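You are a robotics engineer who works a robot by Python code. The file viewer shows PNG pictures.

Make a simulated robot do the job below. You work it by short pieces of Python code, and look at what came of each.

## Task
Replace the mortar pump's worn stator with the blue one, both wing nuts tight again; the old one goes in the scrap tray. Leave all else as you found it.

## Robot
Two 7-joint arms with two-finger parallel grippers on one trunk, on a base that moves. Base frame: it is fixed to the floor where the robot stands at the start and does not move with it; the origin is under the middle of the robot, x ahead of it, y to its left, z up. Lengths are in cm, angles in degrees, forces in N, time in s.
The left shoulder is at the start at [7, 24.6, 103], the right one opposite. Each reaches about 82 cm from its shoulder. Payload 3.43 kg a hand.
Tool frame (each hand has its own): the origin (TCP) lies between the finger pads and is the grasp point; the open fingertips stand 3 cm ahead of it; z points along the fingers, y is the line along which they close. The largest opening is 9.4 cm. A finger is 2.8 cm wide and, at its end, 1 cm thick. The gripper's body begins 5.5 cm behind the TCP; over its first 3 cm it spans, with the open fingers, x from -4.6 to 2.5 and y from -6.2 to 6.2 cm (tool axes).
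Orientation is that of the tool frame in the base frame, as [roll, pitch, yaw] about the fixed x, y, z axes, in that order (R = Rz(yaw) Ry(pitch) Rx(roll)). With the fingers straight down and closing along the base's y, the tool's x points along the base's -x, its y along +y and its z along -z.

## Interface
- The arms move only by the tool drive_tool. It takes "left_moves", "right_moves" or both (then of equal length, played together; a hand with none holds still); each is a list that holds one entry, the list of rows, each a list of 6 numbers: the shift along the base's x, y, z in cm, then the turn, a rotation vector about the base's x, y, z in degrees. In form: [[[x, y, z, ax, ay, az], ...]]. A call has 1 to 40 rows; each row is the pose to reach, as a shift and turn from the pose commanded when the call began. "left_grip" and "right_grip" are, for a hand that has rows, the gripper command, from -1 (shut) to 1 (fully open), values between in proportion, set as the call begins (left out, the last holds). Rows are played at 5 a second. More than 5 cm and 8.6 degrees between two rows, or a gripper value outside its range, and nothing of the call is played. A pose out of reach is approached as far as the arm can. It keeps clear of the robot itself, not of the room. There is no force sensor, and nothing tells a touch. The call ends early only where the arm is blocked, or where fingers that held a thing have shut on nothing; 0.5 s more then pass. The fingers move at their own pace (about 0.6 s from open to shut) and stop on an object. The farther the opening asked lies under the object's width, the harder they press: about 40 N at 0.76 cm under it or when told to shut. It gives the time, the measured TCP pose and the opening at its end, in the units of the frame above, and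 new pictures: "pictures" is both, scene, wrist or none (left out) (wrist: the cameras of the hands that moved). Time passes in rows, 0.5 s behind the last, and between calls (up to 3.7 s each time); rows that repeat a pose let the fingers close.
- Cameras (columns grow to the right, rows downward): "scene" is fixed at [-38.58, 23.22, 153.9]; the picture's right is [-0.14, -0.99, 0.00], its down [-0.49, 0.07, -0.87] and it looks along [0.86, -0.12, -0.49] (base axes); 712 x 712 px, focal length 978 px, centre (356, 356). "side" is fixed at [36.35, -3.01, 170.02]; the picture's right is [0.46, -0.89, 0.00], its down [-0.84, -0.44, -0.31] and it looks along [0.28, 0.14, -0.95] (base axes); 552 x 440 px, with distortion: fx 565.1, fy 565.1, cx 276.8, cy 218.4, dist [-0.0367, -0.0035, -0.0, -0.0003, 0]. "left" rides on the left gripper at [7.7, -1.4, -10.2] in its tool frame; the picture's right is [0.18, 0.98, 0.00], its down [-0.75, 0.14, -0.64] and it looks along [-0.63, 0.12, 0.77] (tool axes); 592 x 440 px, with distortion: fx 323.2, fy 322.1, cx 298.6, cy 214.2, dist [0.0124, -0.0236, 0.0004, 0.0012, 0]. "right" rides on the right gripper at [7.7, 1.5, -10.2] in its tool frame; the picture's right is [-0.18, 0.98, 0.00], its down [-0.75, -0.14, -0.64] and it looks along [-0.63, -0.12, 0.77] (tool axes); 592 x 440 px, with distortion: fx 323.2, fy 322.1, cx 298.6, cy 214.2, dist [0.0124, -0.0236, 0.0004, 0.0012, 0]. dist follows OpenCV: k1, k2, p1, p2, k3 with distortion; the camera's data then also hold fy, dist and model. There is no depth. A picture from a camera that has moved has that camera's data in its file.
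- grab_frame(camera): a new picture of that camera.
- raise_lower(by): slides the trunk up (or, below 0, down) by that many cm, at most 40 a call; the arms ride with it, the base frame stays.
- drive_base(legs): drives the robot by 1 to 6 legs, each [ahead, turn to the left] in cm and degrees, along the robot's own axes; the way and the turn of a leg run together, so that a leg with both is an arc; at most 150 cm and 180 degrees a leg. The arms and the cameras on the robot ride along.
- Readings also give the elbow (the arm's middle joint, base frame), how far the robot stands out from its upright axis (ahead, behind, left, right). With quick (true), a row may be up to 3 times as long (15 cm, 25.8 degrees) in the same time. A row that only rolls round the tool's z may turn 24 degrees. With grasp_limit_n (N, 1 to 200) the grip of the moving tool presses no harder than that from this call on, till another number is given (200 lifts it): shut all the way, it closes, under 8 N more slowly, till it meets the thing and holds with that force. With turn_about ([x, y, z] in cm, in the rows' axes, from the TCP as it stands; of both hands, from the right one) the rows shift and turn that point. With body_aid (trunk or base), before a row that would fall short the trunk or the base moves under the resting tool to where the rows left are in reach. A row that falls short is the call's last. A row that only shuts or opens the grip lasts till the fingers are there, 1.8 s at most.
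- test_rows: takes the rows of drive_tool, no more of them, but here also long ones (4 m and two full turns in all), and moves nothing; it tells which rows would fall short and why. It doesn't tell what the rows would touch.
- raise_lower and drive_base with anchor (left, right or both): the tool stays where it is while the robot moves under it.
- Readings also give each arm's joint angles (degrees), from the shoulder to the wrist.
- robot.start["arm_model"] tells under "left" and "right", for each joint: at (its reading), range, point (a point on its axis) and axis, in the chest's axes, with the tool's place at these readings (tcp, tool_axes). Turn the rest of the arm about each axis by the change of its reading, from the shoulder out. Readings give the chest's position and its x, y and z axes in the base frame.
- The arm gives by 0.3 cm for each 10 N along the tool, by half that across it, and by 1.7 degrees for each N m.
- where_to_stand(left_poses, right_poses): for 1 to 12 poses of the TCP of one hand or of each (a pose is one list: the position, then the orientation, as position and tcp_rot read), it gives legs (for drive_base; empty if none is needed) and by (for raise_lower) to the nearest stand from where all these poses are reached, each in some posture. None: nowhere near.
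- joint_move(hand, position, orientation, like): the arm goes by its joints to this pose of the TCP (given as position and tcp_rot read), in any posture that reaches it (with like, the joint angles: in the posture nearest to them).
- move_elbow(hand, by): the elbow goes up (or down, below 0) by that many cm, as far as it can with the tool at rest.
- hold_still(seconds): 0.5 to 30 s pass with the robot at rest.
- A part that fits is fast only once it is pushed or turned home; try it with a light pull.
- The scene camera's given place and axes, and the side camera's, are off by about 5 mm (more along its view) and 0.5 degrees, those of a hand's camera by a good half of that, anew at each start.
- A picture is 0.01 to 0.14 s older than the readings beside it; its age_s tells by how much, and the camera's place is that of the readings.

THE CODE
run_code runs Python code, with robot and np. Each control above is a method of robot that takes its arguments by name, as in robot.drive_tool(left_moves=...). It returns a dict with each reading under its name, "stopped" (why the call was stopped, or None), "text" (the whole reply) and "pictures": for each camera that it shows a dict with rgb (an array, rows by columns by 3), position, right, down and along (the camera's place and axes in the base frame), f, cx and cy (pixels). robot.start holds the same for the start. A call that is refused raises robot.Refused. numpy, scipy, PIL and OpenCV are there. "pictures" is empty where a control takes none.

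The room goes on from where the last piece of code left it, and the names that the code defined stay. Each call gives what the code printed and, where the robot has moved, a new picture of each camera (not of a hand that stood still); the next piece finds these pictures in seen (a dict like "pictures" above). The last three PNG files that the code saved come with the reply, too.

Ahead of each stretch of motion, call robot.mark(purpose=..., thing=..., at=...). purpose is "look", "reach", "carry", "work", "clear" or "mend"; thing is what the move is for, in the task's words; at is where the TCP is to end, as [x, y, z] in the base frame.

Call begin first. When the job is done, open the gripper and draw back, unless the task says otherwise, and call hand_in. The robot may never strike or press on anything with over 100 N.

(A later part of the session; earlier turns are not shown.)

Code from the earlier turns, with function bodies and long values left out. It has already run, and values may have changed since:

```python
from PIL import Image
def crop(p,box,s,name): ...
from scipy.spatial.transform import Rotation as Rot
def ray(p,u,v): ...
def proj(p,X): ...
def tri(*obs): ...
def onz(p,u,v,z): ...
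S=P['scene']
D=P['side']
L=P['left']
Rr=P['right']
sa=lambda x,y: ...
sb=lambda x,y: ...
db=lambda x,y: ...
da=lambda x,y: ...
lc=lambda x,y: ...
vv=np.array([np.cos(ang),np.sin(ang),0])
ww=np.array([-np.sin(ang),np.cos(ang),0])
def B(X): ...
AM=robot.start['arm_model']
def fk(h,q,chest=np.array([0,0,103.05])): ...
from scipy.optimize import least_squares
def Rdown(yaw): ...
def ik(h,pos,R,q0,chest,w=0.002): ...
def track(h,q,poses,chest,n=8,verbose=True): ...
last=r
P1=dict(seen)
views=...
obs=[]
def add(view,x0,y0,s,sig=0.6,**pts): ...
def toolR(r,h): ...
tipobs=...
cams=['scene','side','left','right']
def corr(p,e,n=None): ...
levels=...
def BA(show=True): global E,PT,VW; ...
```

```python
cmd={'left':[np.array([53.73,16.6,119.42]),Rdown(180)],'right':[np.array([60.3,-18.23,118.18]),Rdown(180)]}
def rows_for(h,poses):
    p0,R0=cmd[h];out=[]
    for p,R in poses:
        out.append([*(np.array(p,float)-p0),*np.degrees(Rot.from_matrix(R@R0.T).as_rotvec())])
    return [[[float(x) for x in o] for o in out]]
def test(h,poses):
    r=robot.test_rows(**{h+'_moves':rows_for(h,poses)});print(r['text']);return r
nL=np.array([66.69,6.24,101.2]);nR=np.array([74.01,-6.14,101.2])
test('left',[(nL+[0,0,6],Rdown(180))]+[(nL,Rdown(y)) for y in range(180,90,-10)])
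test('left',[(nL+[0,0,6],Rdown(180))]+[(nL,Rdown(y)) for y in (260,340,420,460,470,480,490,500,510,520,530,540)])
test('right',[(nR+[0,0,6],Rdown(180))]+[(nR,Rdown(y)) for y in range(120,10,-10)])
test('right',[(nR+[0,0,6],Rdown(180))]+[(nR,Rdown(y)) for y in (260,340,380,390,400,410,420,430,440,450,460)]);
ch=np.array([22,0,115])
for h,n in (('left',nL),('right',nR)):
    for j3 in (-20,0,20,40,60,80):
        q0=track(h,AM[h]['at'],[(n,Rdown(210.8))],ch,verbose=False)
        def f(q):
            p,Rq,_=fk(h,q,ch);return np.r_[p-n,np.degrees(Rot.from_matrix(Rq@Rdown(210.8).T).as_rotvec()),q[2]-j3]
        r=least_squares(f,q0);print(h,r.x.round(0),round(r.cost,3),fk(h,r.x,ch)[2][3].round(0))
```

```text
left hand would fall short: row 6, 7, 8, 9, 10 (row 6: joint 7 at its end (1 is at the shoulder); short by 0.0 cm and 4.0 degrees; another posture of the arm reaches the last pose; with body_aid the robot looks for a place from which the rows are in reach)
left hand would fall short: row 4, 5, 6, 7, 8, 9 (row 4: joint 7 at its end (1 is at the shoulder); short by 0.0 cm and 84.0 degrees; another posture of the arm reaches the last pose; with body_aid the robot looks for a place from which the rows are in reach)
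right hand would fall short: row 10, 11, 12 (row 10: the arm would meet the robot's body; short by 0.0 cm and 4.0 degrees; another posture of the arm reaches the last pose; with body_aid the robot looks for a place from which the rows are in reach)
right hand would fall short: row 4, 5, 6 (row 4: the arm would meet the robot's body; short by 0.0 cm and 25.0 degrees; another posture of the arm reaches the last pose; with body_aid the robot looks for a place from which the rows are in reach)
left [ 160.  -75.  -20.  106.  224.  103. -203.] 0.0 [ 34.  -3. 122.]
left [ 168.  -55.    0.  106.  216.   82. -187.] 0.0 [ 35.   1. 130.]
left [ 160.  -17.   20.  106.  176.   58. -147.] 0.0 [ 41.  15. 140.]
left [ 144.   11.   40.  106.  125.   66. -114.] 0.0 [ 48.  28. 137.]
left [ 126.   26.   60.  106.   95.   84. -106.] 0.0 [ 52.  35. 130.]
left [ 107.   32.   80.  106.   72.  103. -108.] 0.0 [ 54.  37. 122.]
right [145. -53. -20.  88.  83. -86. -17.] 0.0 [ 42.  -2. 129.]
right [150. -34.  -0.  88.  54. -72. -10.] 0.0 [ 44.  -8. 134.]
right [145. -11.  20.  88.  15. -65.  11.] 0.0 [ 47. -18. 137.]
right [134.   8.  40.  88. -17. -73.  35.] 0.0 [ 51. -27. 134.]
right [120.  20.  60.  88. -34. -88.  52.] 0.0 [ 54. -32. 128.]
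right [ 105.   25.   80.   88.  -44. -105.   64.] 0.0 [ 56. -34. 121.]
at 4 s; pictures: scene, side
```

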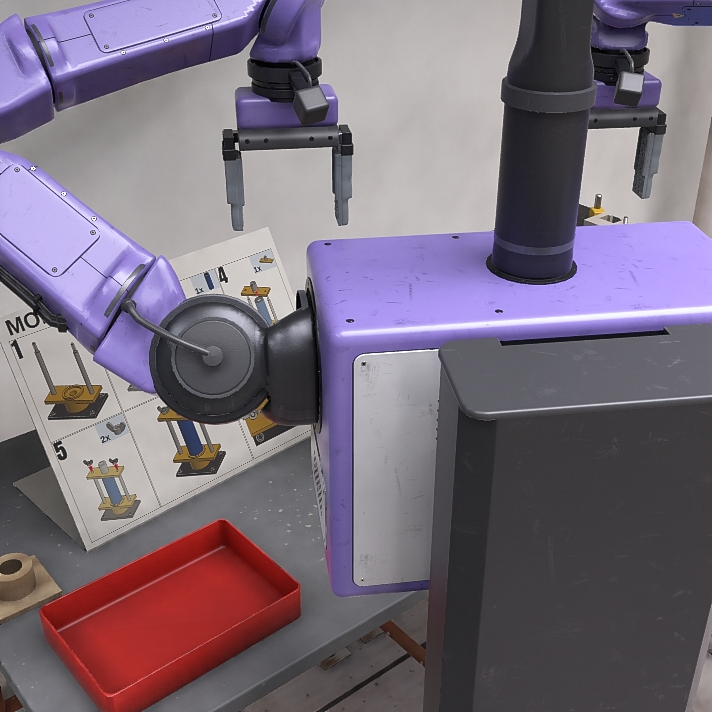

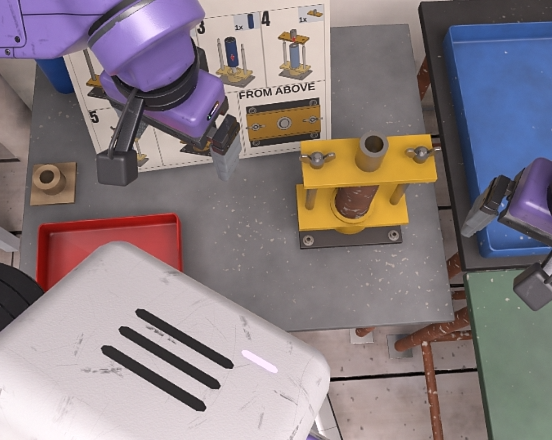

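```python
def rows_for(h,poses):
    p0,R0=cmd[h];out=[];prev=np.zeros(3)
    for p,R in poses:
        rv=np.degrees(Rot.from_matrix(R@R0.T).as_rotvec());a=np.linalg.norm(rv)
        ax=rv/a if a>1e-6 else (prev/np.linalg.norm(prev) if np.linalg.norm(prev)>1e-6 else np.array([0,0,1.]))
        rv=min((ax*(a+360*k) for k in (-2,-1,0,1)),key=lambda v:np.linalg.norm(v-prev));prev=rv
        out.append([*(np.array(p,float)-p0),*rv])
    return [[[float(x) for x in o] for o in out]]
test('left',[(nL+[0,0,6],Rdown(180))]+[(nL,Rdown(y)) for y in (260,340,420,460,470,480,490,500,510,520,530,540)])
test('right',[(nR+[0,0,6],Rdown(180))]+[(nR,Rdown(y)) for y in (260,340,380,390,400,410,420,430,440,450,460,470,481)]);
```

```text
left hand would fall short: row 13 (row 13: joint 6, 7 at its end (1 is at the shoulder); short by 0.1 cm and 5.0 degrees; another posture of the arm reaches the last pose; with body_aid the robot looks for a place from which the rows are in reach)
every row is in reach
at 4 s; pictures: scene, side
```

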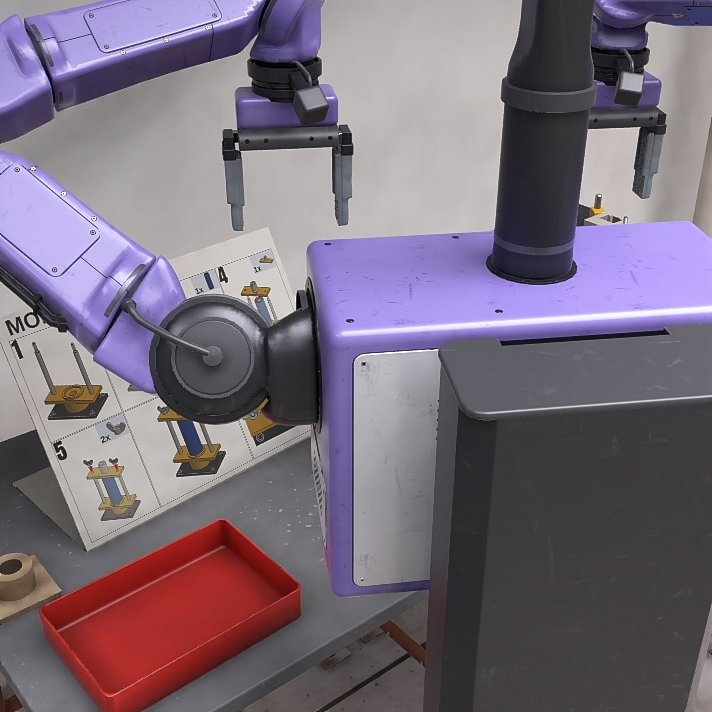

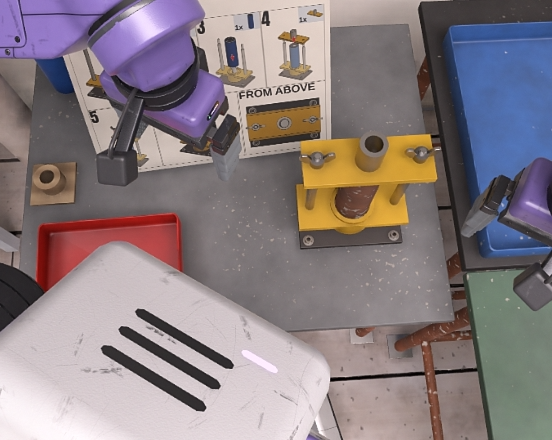

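```python
from scipy.ndimage import uniform_filter1d
def G(gap): return float(np.clip(gap/9.4*2-1,-1,1))
def path(h,wps,v=4.0,w=7.5,rnd=3.0,n=None):
    ps=[cmd[h][0]]+[np.array(p,float) for p,R in wps];Rs=[cmd[h][1]]+[R for p,R in wps]
    Pd=[ps[0]];Q=[Rot.from_matrix(Rs[0]).as_quat()]
    for i in range(len(wps)):
        rv=Rot.from_matrix(Rs[i+1]@Rs[i].T).as_rotvec()
        T=max(np.linalg.norm(ps[i+1]-ps[i])/v,np.degrees(np.linalg.norm(rv))/w,.02);m=max(1,int(round(T*50)))
        for s in np.linspace(0,1,m+1)[1:]:
            Pd.append(ps[i]+(ps[i+1]-ps[i])*s);q=(Rot.from_rotvec(rv*s)*Rot.from_matrix(Rs[i])).as_quat()
            Q.append(q if q@Q[-1]>0 else -q)
    A=np.c_[np.array(Pd),np.array(Q)];k=max(1,int(2*rnd/v*50))|1
    A=np.r_[np.repeat(A[:1],k//2,0),A,np.repeat(A[-1:],k//2,0)];A=uniform_filter1d(A,k,axis=0,mode='nearest')
    n=n or max(1,int(np.ceil((len(A)-1)/50)))
    idx=np.round(np.linspace(0,len(A)-1,n+1)[1:]).astype(int)
    return [(A[i,:3],Rot.from_quat(A[i,3:]).as_matrix()) for i in idx]
def play(left=None,right=None,lg=None,rg=None,quiet=False,**kw):
    global last
    a=dict(kw)
    if left is not None and right is not None:
        n=max(len(left),len(right));left=left+[left[-1]]*(n-len(left));right=right+[right[-1]]*(n-len(right))
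    for h,ps,g in (('left',left,lg),('right',right,rg)):
        if ps is not None:
            a[h+'_moves']=rows_for(h,ps)
            if g is not None: a[h+'_grip']=g
    r=robot.drive_tool(**a);last=r
    for h,ps in (('left',left),('right',right)):
        if ps is not None:
            if r['stopped']: cmd[h]=[np.array(r[h+'_position']),toolR(r,h)]
            else: cmd[h]=[np.array(ps[-1][0],float),ps[-1][1]]
            if not quiet:
                print(h,'t',r['t'],'pos',r[h+'_position'],'err',(np.array(r[h+'_position'])-ps[-1][0]).round(2),np.degrees(Rot.from_matrix(toolR(r,h)@ps[-1][1].T).as_rotvec()).round(2),'gap',r[h+'_finger_gap'],'q',r[h+'_joint angles'],'chest z',r['chest position'][2])
    if r['stopped']: print('STOPPED',r['stopped']);print(r['text'])
    return r
robot.mark(purpose='reach',thing='right wing nut',at=[74.0,-6.1,101.2])
r=play(right=path('right',[([74.01,-6.14,109],Rdown(120.7)),([74.01,-6.14,105.5],Rdown(120.7))]),rg=G(5.6))
print(r['text'])
```

```text
right t 7.2 pos [73.91, -6.03, 105.57] err [-0.1   0.11  0.07] [-0.16 -0.33  0.2 ] gap 5.59 q [141.1, 5.2, 36.7, 87.0, -7.1, -76.8, 121.4] chest z 114.93
t: 7.2
left_position: [53.82, 16.66, 119.52]
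left_tcp_rot: [-180.0, 0.0, 180.0]
left_finger_gap: 9.39
left_joint angles: [146.2, 54.1, 76.5, 123.4, 91.7, 124.0, -153.9]
left_elbow: [40.27, 46.37, 130.53]
right_position: [73.91, -6.03, 105.57]
right_tcp_rot: [179.8, 0.3, 120.9]
right_finger_gap: 5.59
right_joint angles: [141.1, 5.2, 36.7, 87.0, -7.1, -76.8, 121.4]
right_elbow: [49.22, -25.71, 136.31]
right joints allow a turn about the tool's z of: [70.0, -360.0]
trunk travel left (down, up): [-73.0, 11.0]
robot x, y, heading: [22.01, -0.03, 0.2]
stands out: [57.7, 27.2, 53.2, 32.4]
chest position: [21.93, 0.03, 114.93]
chest axes: [[1.0, 0.0, -0.0001], [0.0, 1.0, -0.0002], [0.0001, 0.0002, 1.0]]
at 7 s; pictures: scene, right, side
```

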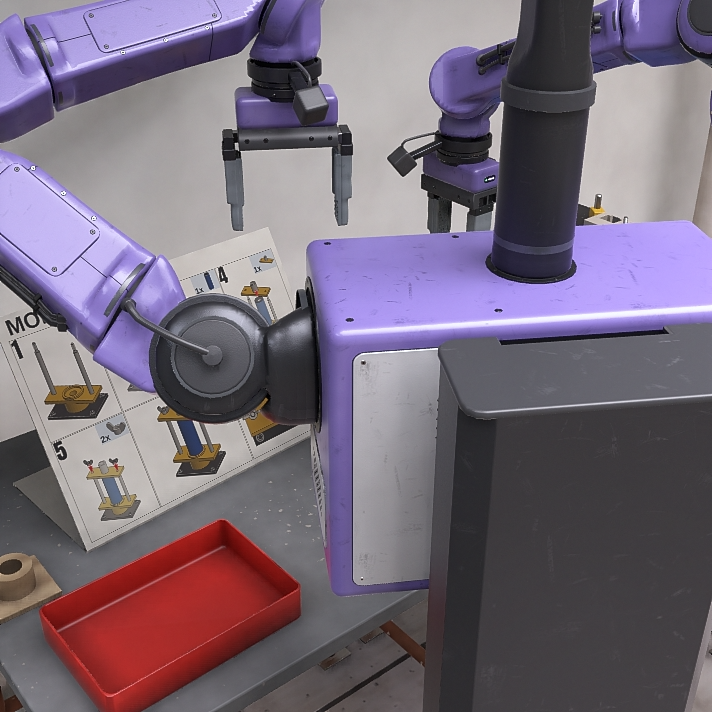

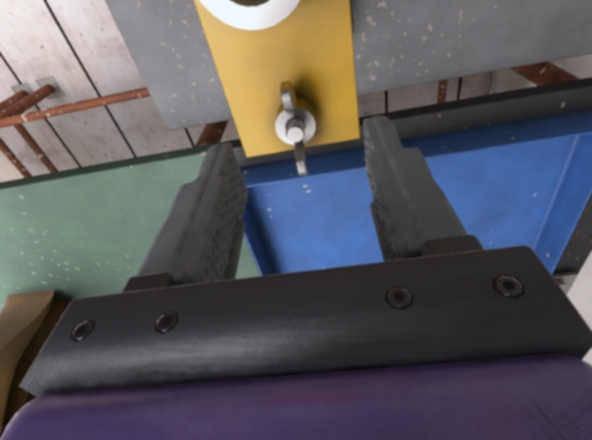

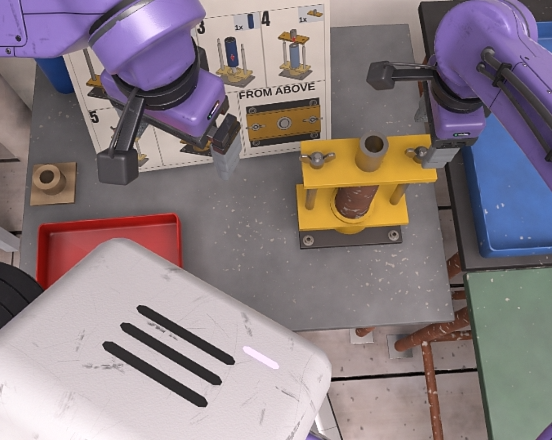

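```python
from PIL import ImageDraw
P2=dict(seen);r2=last
def over(p,box,s,name,pts=(),lines=()):
    im=Image.fromarray(p['rgb']).crop(box);im=im.resize((int(im.width*s),int(im.height*s)),Image.LANCZOS);d=ImageDraw.Draw(im)
    for X in pts:
        u,v=(proj(p,X)-box[:2])*s;d.line([u-7,v,u+7,v],fill=(255,0,0));d.line([u,v-7,u,v+7],fill=(255,0,0))
    for l in lines:
        uv=(proj(p,l)-box[:2])*s;d.line([tuple(x) for x in uv],fill=(0,255,0))
    im.save(name)
def circ(c,r,R=np.eye(3)):
    a=np.linspace(0,2*np.pi,60);return np.array(c)+(np.c_[np.cos(a),np.sin(a),0*a]*r)@R.T
pc=corr(P2['right'],E['right']);print(P2['right']['position'],P2['right']['along'])
over(pc,(190,0,410,190),6,'a.png',pts=[PT['rodR'],PT['tfNR'],PT['tfFR']],lines=[circ(PT['outlet'],1.8)])
crop(P2['side'],(380,100,480,190),10,'b.png')
```

```text
[ 71.18   1.33 115.52] [ 0.2266 -0.6037 -0.7642]
at 7 s; pictures: a.png, b.png
```

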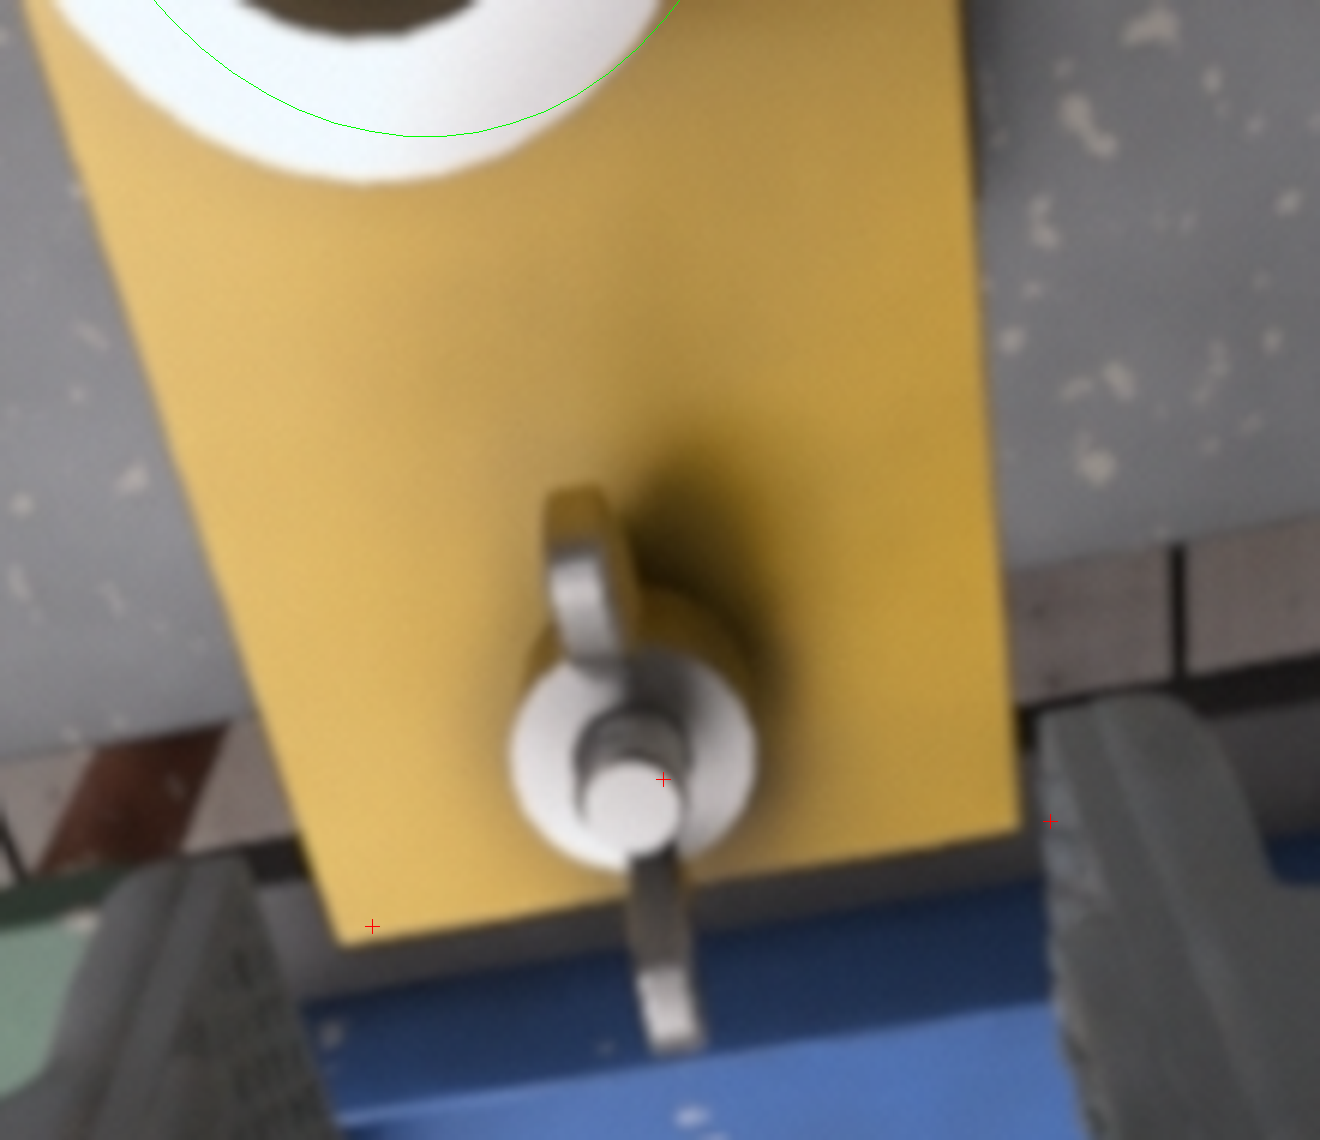

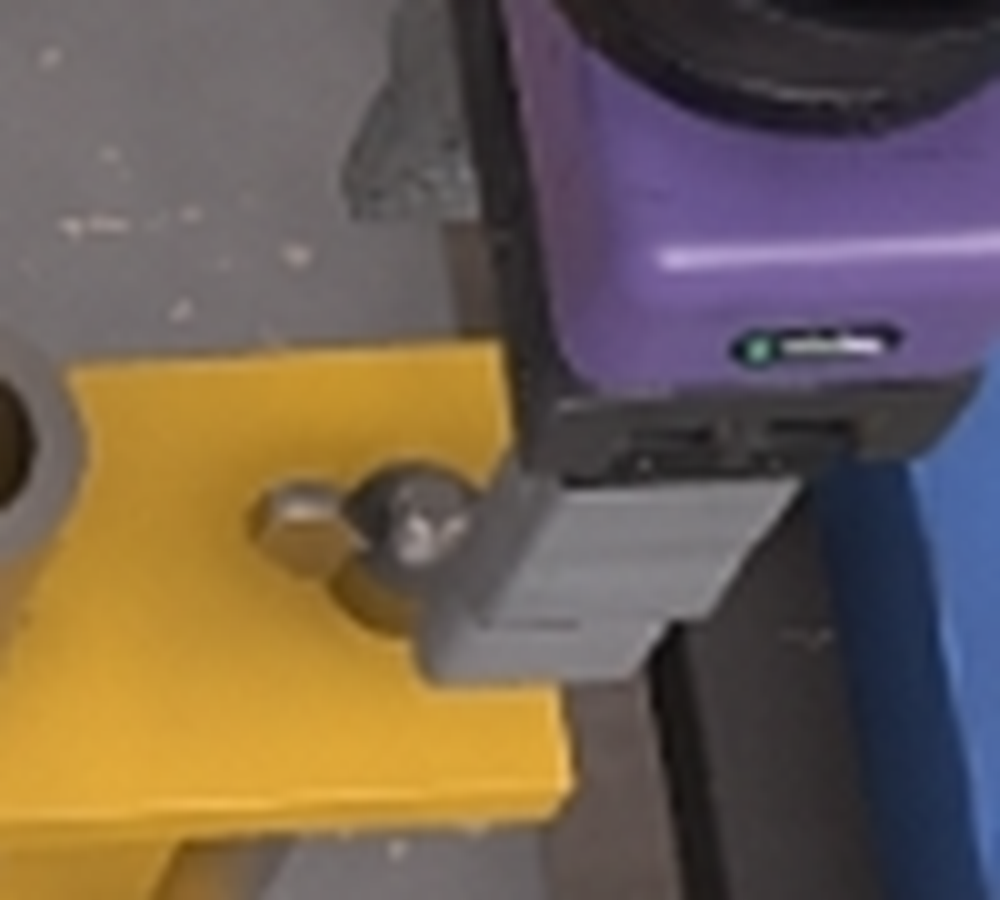

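```python
views['R2']=('right',P2['right'])
add('R2',190,0,6,rodR=(632,803),tfNR=(340,948),tfFR=(1020,827))
tipobs+=[('R2',r2,'right',-1,190+243/6,858/6),('R2',r2,'right',1,190+1042/6,715/6)]
BA()
for v in ('R0','R1','R2'): print(v,VW[v]['position'],views[v][1]['position'])
print(fk('right',r2['right_joint angles'],np.array([22,0,114.95]))[0])
```

```text
cost 49.76128797121021 n 126 a 1.437475535556221
scene [ 0.4   0.48 -0.78 -0.27  0.06  0.13]
side [ 0.12  0.7  -0.39 -0.08  0.04  0.31]
left [ 0.06 -0.33  0.05 -0.08  0.02  0.13]
right [-0.05 -0.01  0.64 -0.63 -0.25  0.07]
bNL [60.42  4.68 74.51] [0.15 0.1  0.18] [ 54.3 -26.9  74.5]
bNR [ 69.66 -10.69  74.51] [0.15 0.11 0.18] [ 54.4 -44.9  74.5]
blue [69.89 60.44 90.79] [0.35 0.55 0.55] [91.  16.1 90.8]
boltFL [70.37  8.92 75.46] [0.22 0.12 0.18] [ 65.  -28.4  75.5]
boltNL [62.23  4.07 75.46] [0.15 0.1  0.18] [ 55.5 -28.4  75.5]
boltNR [69.98 -8.83 75.46] [0.15 0.11 0.18] [ 55.6 -43.4  75.5]
cardBL [56.14 42.67 74.22] [0.2  0.15 0.22] [70.1  7.9 74.2]
cardBR [80.79  8.42 74.22] [0.25 0.14 0.22] [ 73.7 -34.1  74.2]
cardTL [ 68.47  51.57 100.19] [0.29 0.39 0.38] [ 85.2   9.2 100.2]
cardTR [ 93.16  17.09 100.19] [0.95 0.15 0.38] [ 88.8 -33.  100.2]
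hFR [56.07 48.94 74.45] [0.22 0.16 0.2 ] [73.2 13.3 74.4]
hNL [45.28 51.69 74.45] [0.21 0.18 0.2 ] [65.4 21.2 74.4]
hNR [49.3  44.81 74.45] [0.2  0.15 0.2 ] [65.3 13.2 74.4]
holder [50.64 50.3  77.57] [0.21 0.16 0.2 ] [69.3 17.3 77.6]
lfFL [68.85  9.98 79.64] [0.15 0.1  0.17] [ 64.2 -26.7  79.6]
lfFR [78.45 -5.79 79.64] [0.17 0.12 0.17] [ 64.4 -45.1  79.6]
lfNL [61.87  5.9  79.63] [0.14 0.09 0.17] [ 56.2 -26.6  79.6]
lfNR [71.36 -9.95 79.64] [0.14 0.11 0.17] [ 56.2 -45.1  79.6]
outlet [ 7.0070e+01 -1.0000e-02  1.0308e+02] [0.13 0.09 0.13] [ 60.2 -35.9 103.1]
rodL [ 66.38   6.23 100.18] [0.18 0.12 0.16] [ 60.2 -28.6 100.2]
rodR [ 73.7   -6.12 100.18] [0.08 0.1  0.16] [ 60.2 -43.  100.2]
tfFL [68.26  9.61 97.93] [0.12 0.08 0.14] [ 63.6 -26.7  97.9]
tfFR [77.68 -6.17 97.93] [0.08 0.09 0.14] [ 63.6 -45.1  97.9]
tfNL [62.4   6.15 97.93] [0.13 0.11 0.14] [ 56.7 -26.7  97.9]
tfNR [71.84 -9.68 97.93] [0.08 0.08 0.13] [ 56.8 -45.1  97.9]
res ('L0', 'lfNL') [-0.9  2.8]
R0 [ 30.812008   -16.89714197 115.75922379] [ 30.38 -16.75 116.24]
R1 [ 52.81833897 -16.89146931 127.82974409] [ 52.44 -16.78 128.34]
R2 [ 71.26446837   0.94993347 115.0060253 ] [ 71.18   1.33 115.52]
[ 73.95393286  -6.17772845 105.34767267]
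at 7 s; pictures: none, as the robot has not moved
```

```python
print(onz(P2['right'],190+632/6,803/6,100.2))
pc=VW['R2']
for n,(x,y),z in (('hubL',(510,760),99.4),('hubR',(757,755),99.4),('wing in',(580,585),100.7),('wing out',(670,1015),100.7),('tipL',(583,803),100.2),('tipR',(681,803),100.2),('rodL',(577,760),99.4),('rodR',(688,757),99.4)):
    X=onz(pc,190+x/6,y/6,z);print(n,X,X@vv,X@ww)
nR=np.array([73.72,-6.08,101.4])
r=play(right=path('right',[(nR,Rdown(120.7))],v=2,rnd=1))
r3=r
```

```text
[ 73.69  -5.76 100.2 ]
hubL [72.7  -6.48 99.4 ] 59.12834674249801 -42.79157640820126
hubR [74.68 -5.7  99.4 ] 61.22848077301977 -43.135432561039075
wing in [ 72.66  -4.35 100.7 ] 60.18463964879509 -40.94151011314411
wing out [ 74.6   -7.65 100.7 ] 60.16128039476769 -44.769440930864214
tipL [ 73.31  -6.25 100.2 ] 59.77008213854594 -42.90636177947825
tipR [ 74.08  -5.97 100.2 ] 60.574853261346306 -43.060126014288
rodL [73.25 -6.28 99.4 ] 59.70318325878398 -42.90140800449393
rodR [74.13 -5.93 99.4 ] 60.638282970787664 -43.05136976165431
right t 8.5 pos [73.65, -6.04, 101.45] err [-0.07  0.04  0.05] [-0.1  -0.41  0.2 ] gap 5.59 q [138.6, 3.8, 34.8, 89.5, -10.2, -69.7, 119.8] chest z 114.93
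at 8 s; pictures: scene, right, side
```

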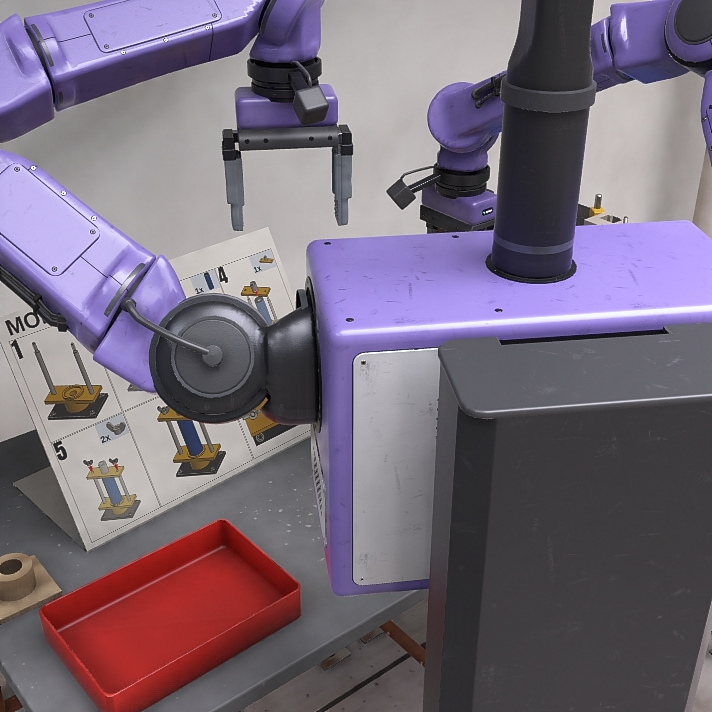

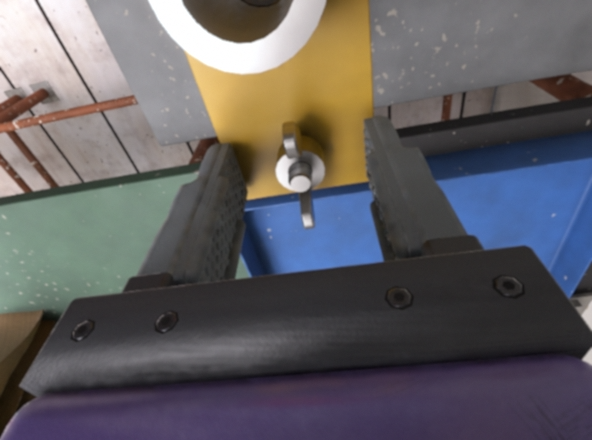

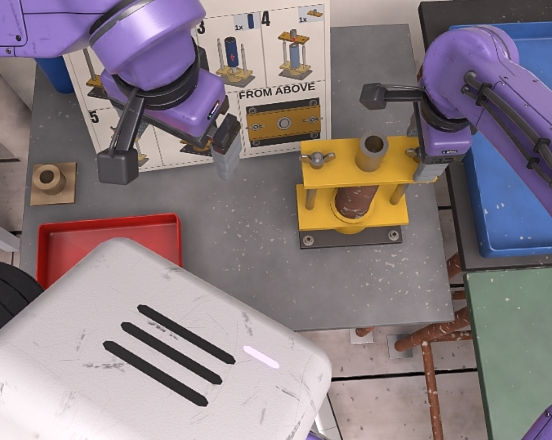

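```python
P3=dict(seen)
pc=corr(P3['right'],E['right']);print(P3['right']['position'])
over(pc,(190,60,410,250),6,'a.png',pts=[PT['rodR'],PT['tfNR'],PT['tfFR']],lines=[circ(PT['outlet'],1.9),circ([*PT['rodR'][:2],99.4],1.05),circ([*PT['rodR'][:2],97.93],1.05)])
crop(P3['side'],(380,100,480,190),10,'b.png')
```

```text
[ 70.8    1.44 111.45]
at 8 s; pictures: a.png, b.png
```

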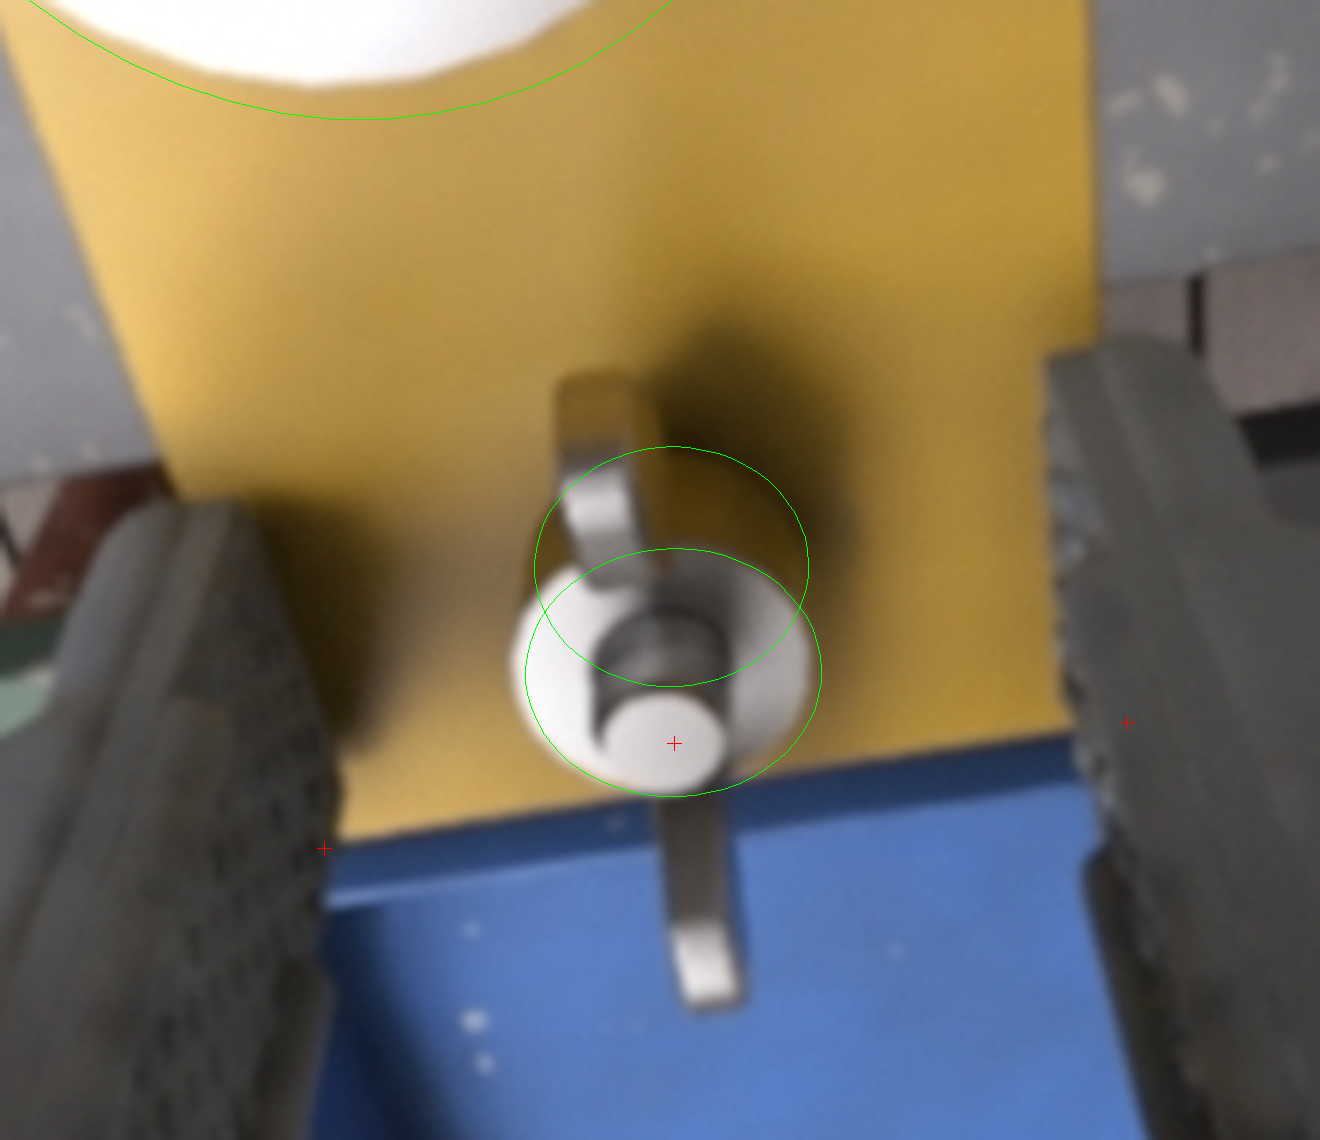

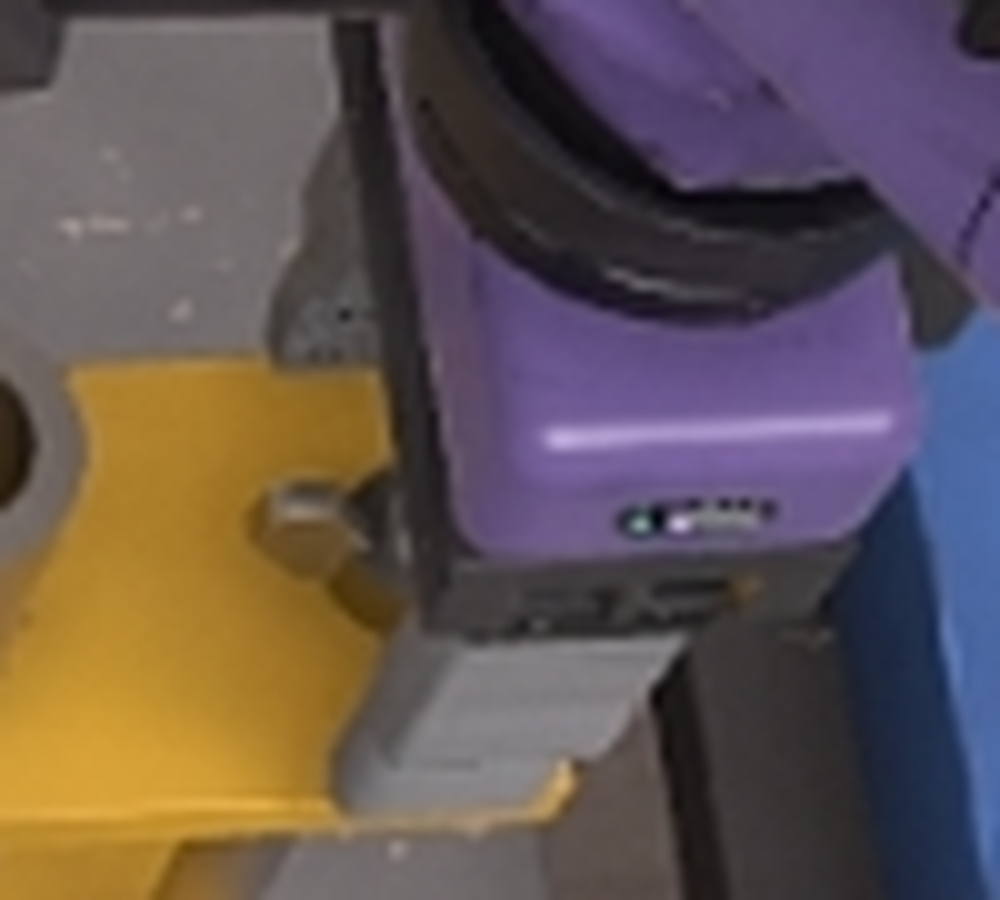

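```python
def hold(h,n=1): return [(cmd[h][0].copy(),cmd[h][1])]*n
def spin(h,y0,y1,dz=0,step=20,xy=None,ease=True):
    n=int(np.ceil(abs(y1-y0)/step));p=cmd[h][0].copy();p1=p+[0,0,dz]
    if xy is not None: p1[:2]=xy
    s=np.linspace(0,1,n+1)[1:]
    if ease: s=np.r_[(np.arange(n)+.5)/n,1]
    return [(p+(p1-p)*k,Rdown(y0+(y1-y0)*k)) for k in s]
nR=np.array([73.70,-6.09,101.28])
r=play(right=[(nR,Rdown(120.7))]*3,rg=-1,pictures='wrist');Pg=r['pictures']['right'];rg=r
robot.mark(purpose='work',thing='right wing nut',at=[73.7,-6.1,101.4])
try: r=play(right=spin('right',120.7,300.7,dz=.15,step=18))
except robot.Refused as e: print(e)
print(r['text'])
```

```text
right t 9.1 pos [73.71, -6.04, 101.41] err [0.01 0.05 0.13] [-0.1  -0.41  0.2 ] gap 1.95 q [138.5, 3.8, 34.8, 89.5, -10.3, -69.6, 119.8] chest z 114.93
right t 11.9 pos [73.77, -6.18, 101.41] err [ 0.07 -0.09 -0.02] [-0.09 -0.05  0.  ] gap 1.95 q [111.5, 23.9, 71.9, 89.3, -40.2, -98.4, -29.6] chest z 115.06
t: 11.9
left_position: [53.9, 16.49, 119.38]
left_tcp_rot: [-180.0, 0.0, 180.0]
left_finger_gap: 9.39
left_joint angles: [146.2, 54.1, 76.5, 123.4, 91.7, 124.0, -153.9]
left_elbow: [40.27, 46.37, 130.53]
right_position: [73.77, -6.18, 101.41]
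right_tcp_rot: [180.0, -0.1, -59.3]
right_finger_gap: 1.95
right_joint angles: [111.5, 23.9, 71.9, 89.3, -40.2, -98.4, -29.6]
right_elbow: [55.25, -33.74, 124.32]
right joints allow a turn about the tool's z of: [250.0, -180.0]
trunk travel left (down, up): [-73.0, 11.0]
robot x, y, heading: [22.01, -0.03, 0.2]
stands out: [57.3, 27.2, 53.2, 41.2]
chest position: [22.0, -0.07, 115.06]
chest axes: [[1.0, 0.0, -0.0004], [0.0, 1.0, 0.0005], [0.0004, -0.0005, 1.0]]
at 12 s; pictures: scene, right, side
```

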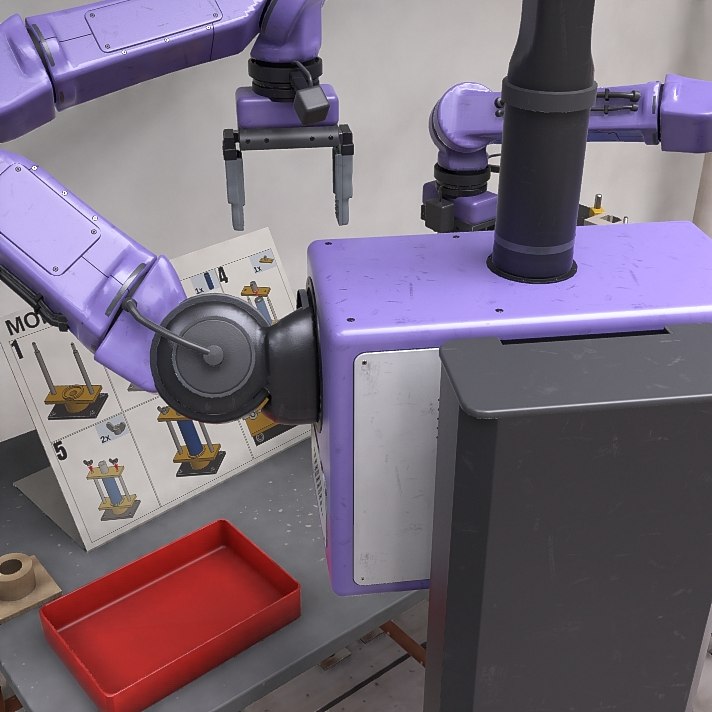

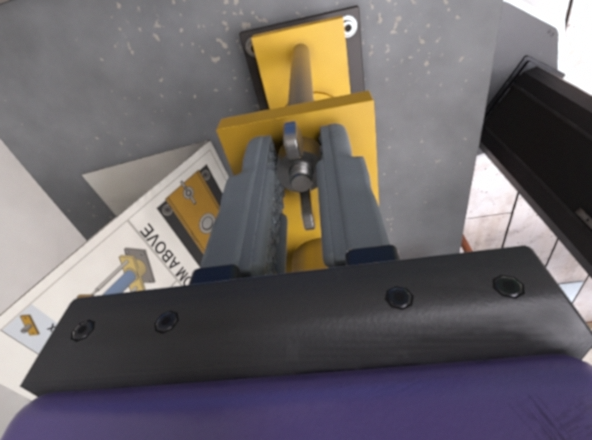

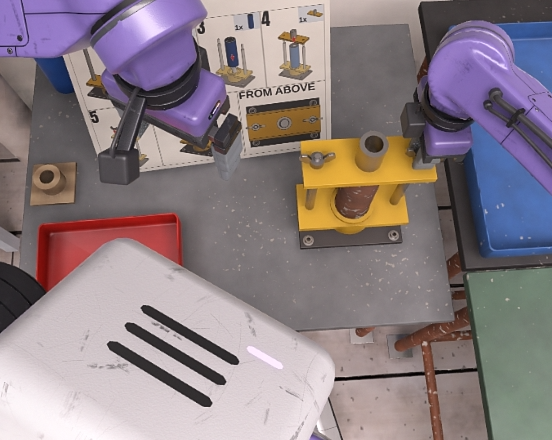

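```python
P4=dict(seen);r4=last
def strip(ps,box,s,name):
    ims=[Image.fromarray(p['rgb']).crop(box) for p in ps];w,h=ims[0].size
    o=Image.new('RGB',(int(w*s)*len(ims),int(h*s)))
    for i,im in enumerate(ims): o.paste(im.resize((int(w*s),int(h*s)),Image.LANCZOS),(i*int(w*s),0))
    o.save(name)
NB=(265,110,340,240)
strip([Pg,P4['right']],NB,8,'a.png')
pc=corr(P4['right'],E['right']);print(Pg['position'],P4['right']['position'])
over(pc,(190,0,410,190),6,'b.png',pts=[PT[n] for n in ('rodR','tfNR','tfFR','lfNR','lfFR','boltNR','cardBR','bNR')])
```

```text
[ 70.86   1.31 111.41] [ 76.27 -13.65 111.64]
at 12 s; pictures: a.png, b.png
```

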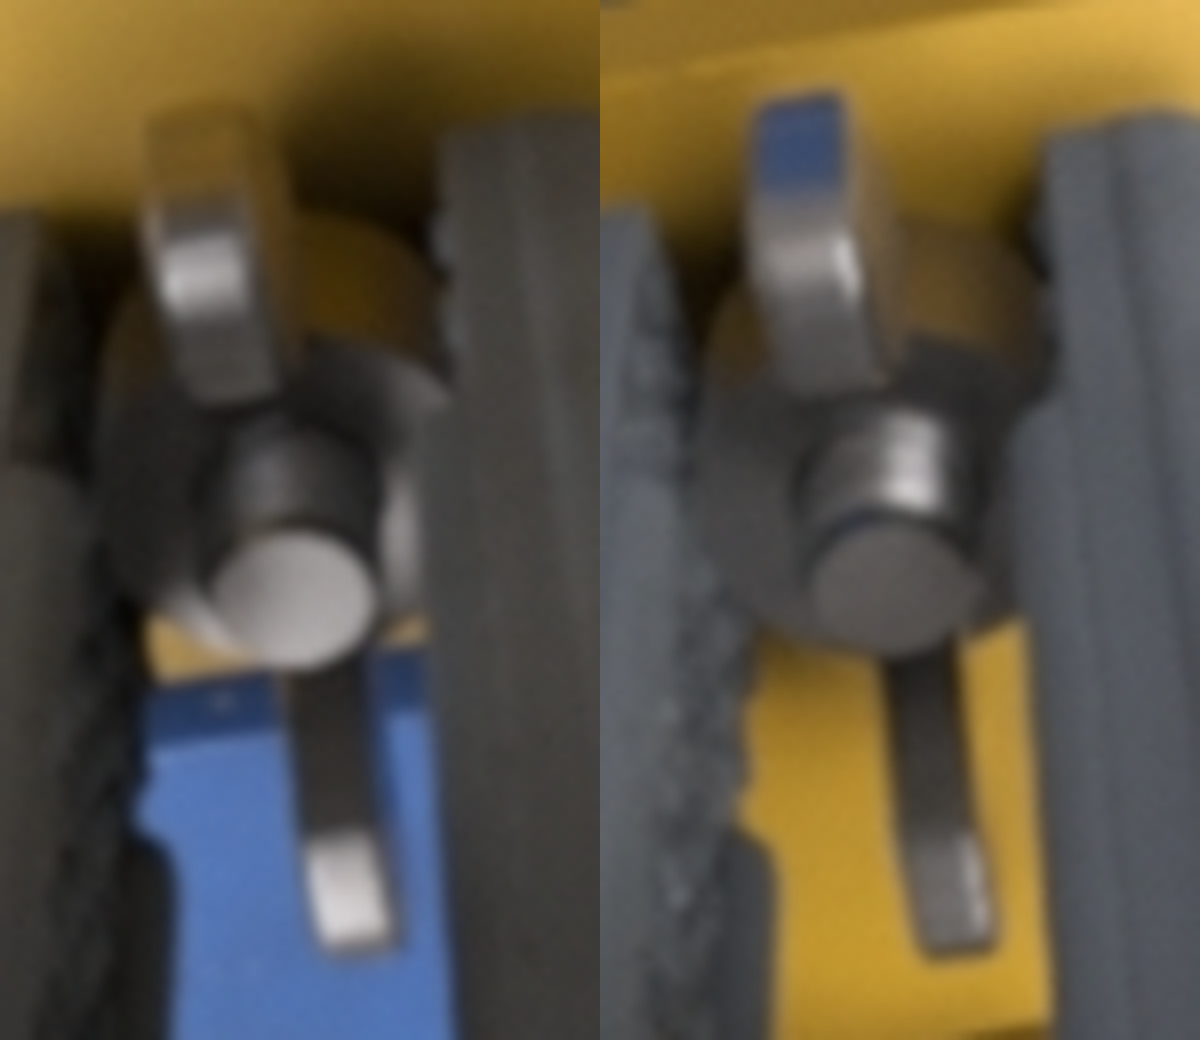

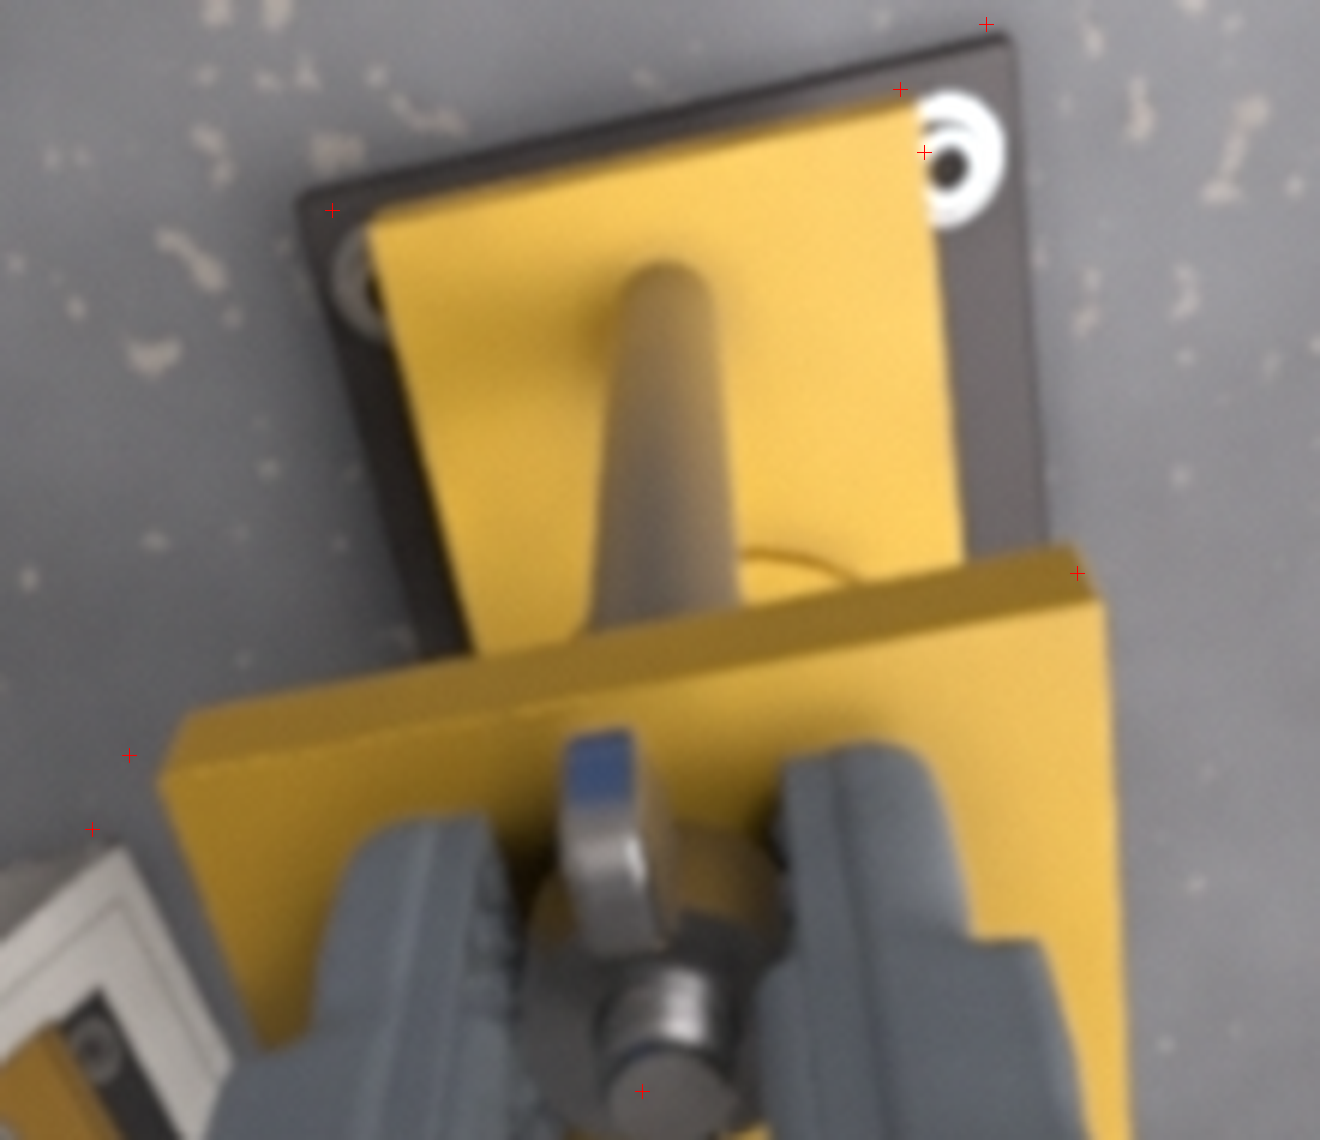

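```python
views['R3']=('right',P3['right']);add('R3',190,60,6,rodR=(664,744))
views['R4']=('right',P4['right'])
add('R4',190,0,6,tfNR=(1103,600),tfFR=(159,780),lfNR=(920,111),lfFR=(367,231),boltNR=(948,169),bNR=(1012,45),cardBR=(125,848))
add('R4',265,110,8,rodR=(292,588))
tipobs[:]=[t for t in tipobs if t[0] in ('S','L0','R0')]
BA()
r=play(right=spin('right',300.7,430.7,dz=.2,step=22))
strip([Pg,P4['right'],robot.grab_frame(camera='right')['pictures']['right']],NB,6,'a.png')
```

```text
cost 48.617681030281574 n 132 a 1.6684603860633576
scene [ 0.37  0.5  -0.97 -0.32  0.1   0.04]
side [ 0.02  0.67 -0.59 -0.26  0.04  0.17]
left [ 0.16 -0.51 -0.16 -0.02 -0.01 -0.01]
right [-0.1  -0.02  0.41 -0.5  -0.34 -0.03]
bNL [60.12  4.64 74.54] [0.09 0.07 0.19] [ 54.  -26.8  74.5]
bNR [ 69.38 -10.76  74.53] [0.06 0.06 0.19] [ 54.1 -44.8  74.5]
blue [69.53 60.53 90.66] [0.31 0.55 0.56] [90.7 16.4 90.7]
boltFL [70.09  8.9  75.45] [0.17 0.09 0.19] [ 64.8 -28.2  75.4]
boltNL [61.95  4.03 75.45] [0.09 0.07 0.18] [ 55.3 -28.3  75.4]
boltNR [69.73 -8.9  75.45] [0.06 0.06 0.18] [ 55.3 -43.4  75.4]
cardBL [55.71 42.57 74.32] [0.14 0.14 0.2 ] [69.7  8.  74.3]
cardBR [80.33  8.43 74.32] [0.1  0.08 0.2 ] [ 73.3 -33.9  74.3]
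cardTL [ 68.15  51.69 100.07] [0.26 0.39 0.38] [ 85.    9.5 100.1]
cardTR [ 93.05  17.09 100.07] [0.95 0.13 0.39] [ 88.7 -33.  100.1]
hFR [55.65 48.85 74.49] [0.16 0.16 0.2 ] [72.8 13.5 74.5]
hNL [44.87 51.58 74.5 ] [0.15 0.18 0.2 ] [64.9 21.3 74.5]
hNR [48.9  44.72 74.49] [0.15 0.14 0.2 ] [64.9 13.4 74.5]
holder [50.23 50.21 77.61] [0.15 0.16 0.2 ] [68.9 17.4 77.6]
lfFL [68.56  9.96 79.63] [0.1  0.07 0.18] [ 64.  -26.5  79.6]
lfFR [78.15 -5.84 79.63] [0.07 0.06 0.18] [ 64.1 -45.   79.6]
lfNL [61.59  5.87 79.62] [0.09 0.07 0.18] [ 55.9 -26.5  79.6]
lfNR [71.15 -9.99 79.62] [0.06 0.05 0.17] [ 56.  -45.   79.6]
outlet [6.9890e+01 1.0000e-02 1.0307e+02] [0.09 0.06 0.14] [ 60.  -35.8 103.1]
rodL [ 66.21   6.24 100.11] [0.15 0.1  0.13] [ 60.1 -28.5 100.1]
rodR [ 73.58  -6.13 100.11] [0.03 0.03 0.13] [ 60.1 -42.9 100.1]
tfFL [68.01  9.64 97.9 ] [0.09 0.07 0.14] [ 63.4 -26.5  97.9]
tfFR [77.6  -6.13 97.9 ] [0.04 0.04 0.13] [ 63.5 -45.   97.9]
tfNL [62.18  6.16 97.9 ] [0.11 0.1  0.14] [ 56.6 -26.6  97.9]
tfNR [71.68 -9.7  97.91] [0.04 0.04 0.13] [ 56.6 -45.   97.9]
res ('L0', 'lfNL') [-1.   2.6]
right t 13.9 pos [73.68, -6.18, 101.56] err [-0.02 -0.09 -0.07] [-0.1  -0.28  0.  ] gap 1.95 q [91.3, 25.7, 97.3, 89.5, -47.7, -121.0, -145.2] chest z 114.99
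at 14 s; pictures: scene, right, side, a.png
```

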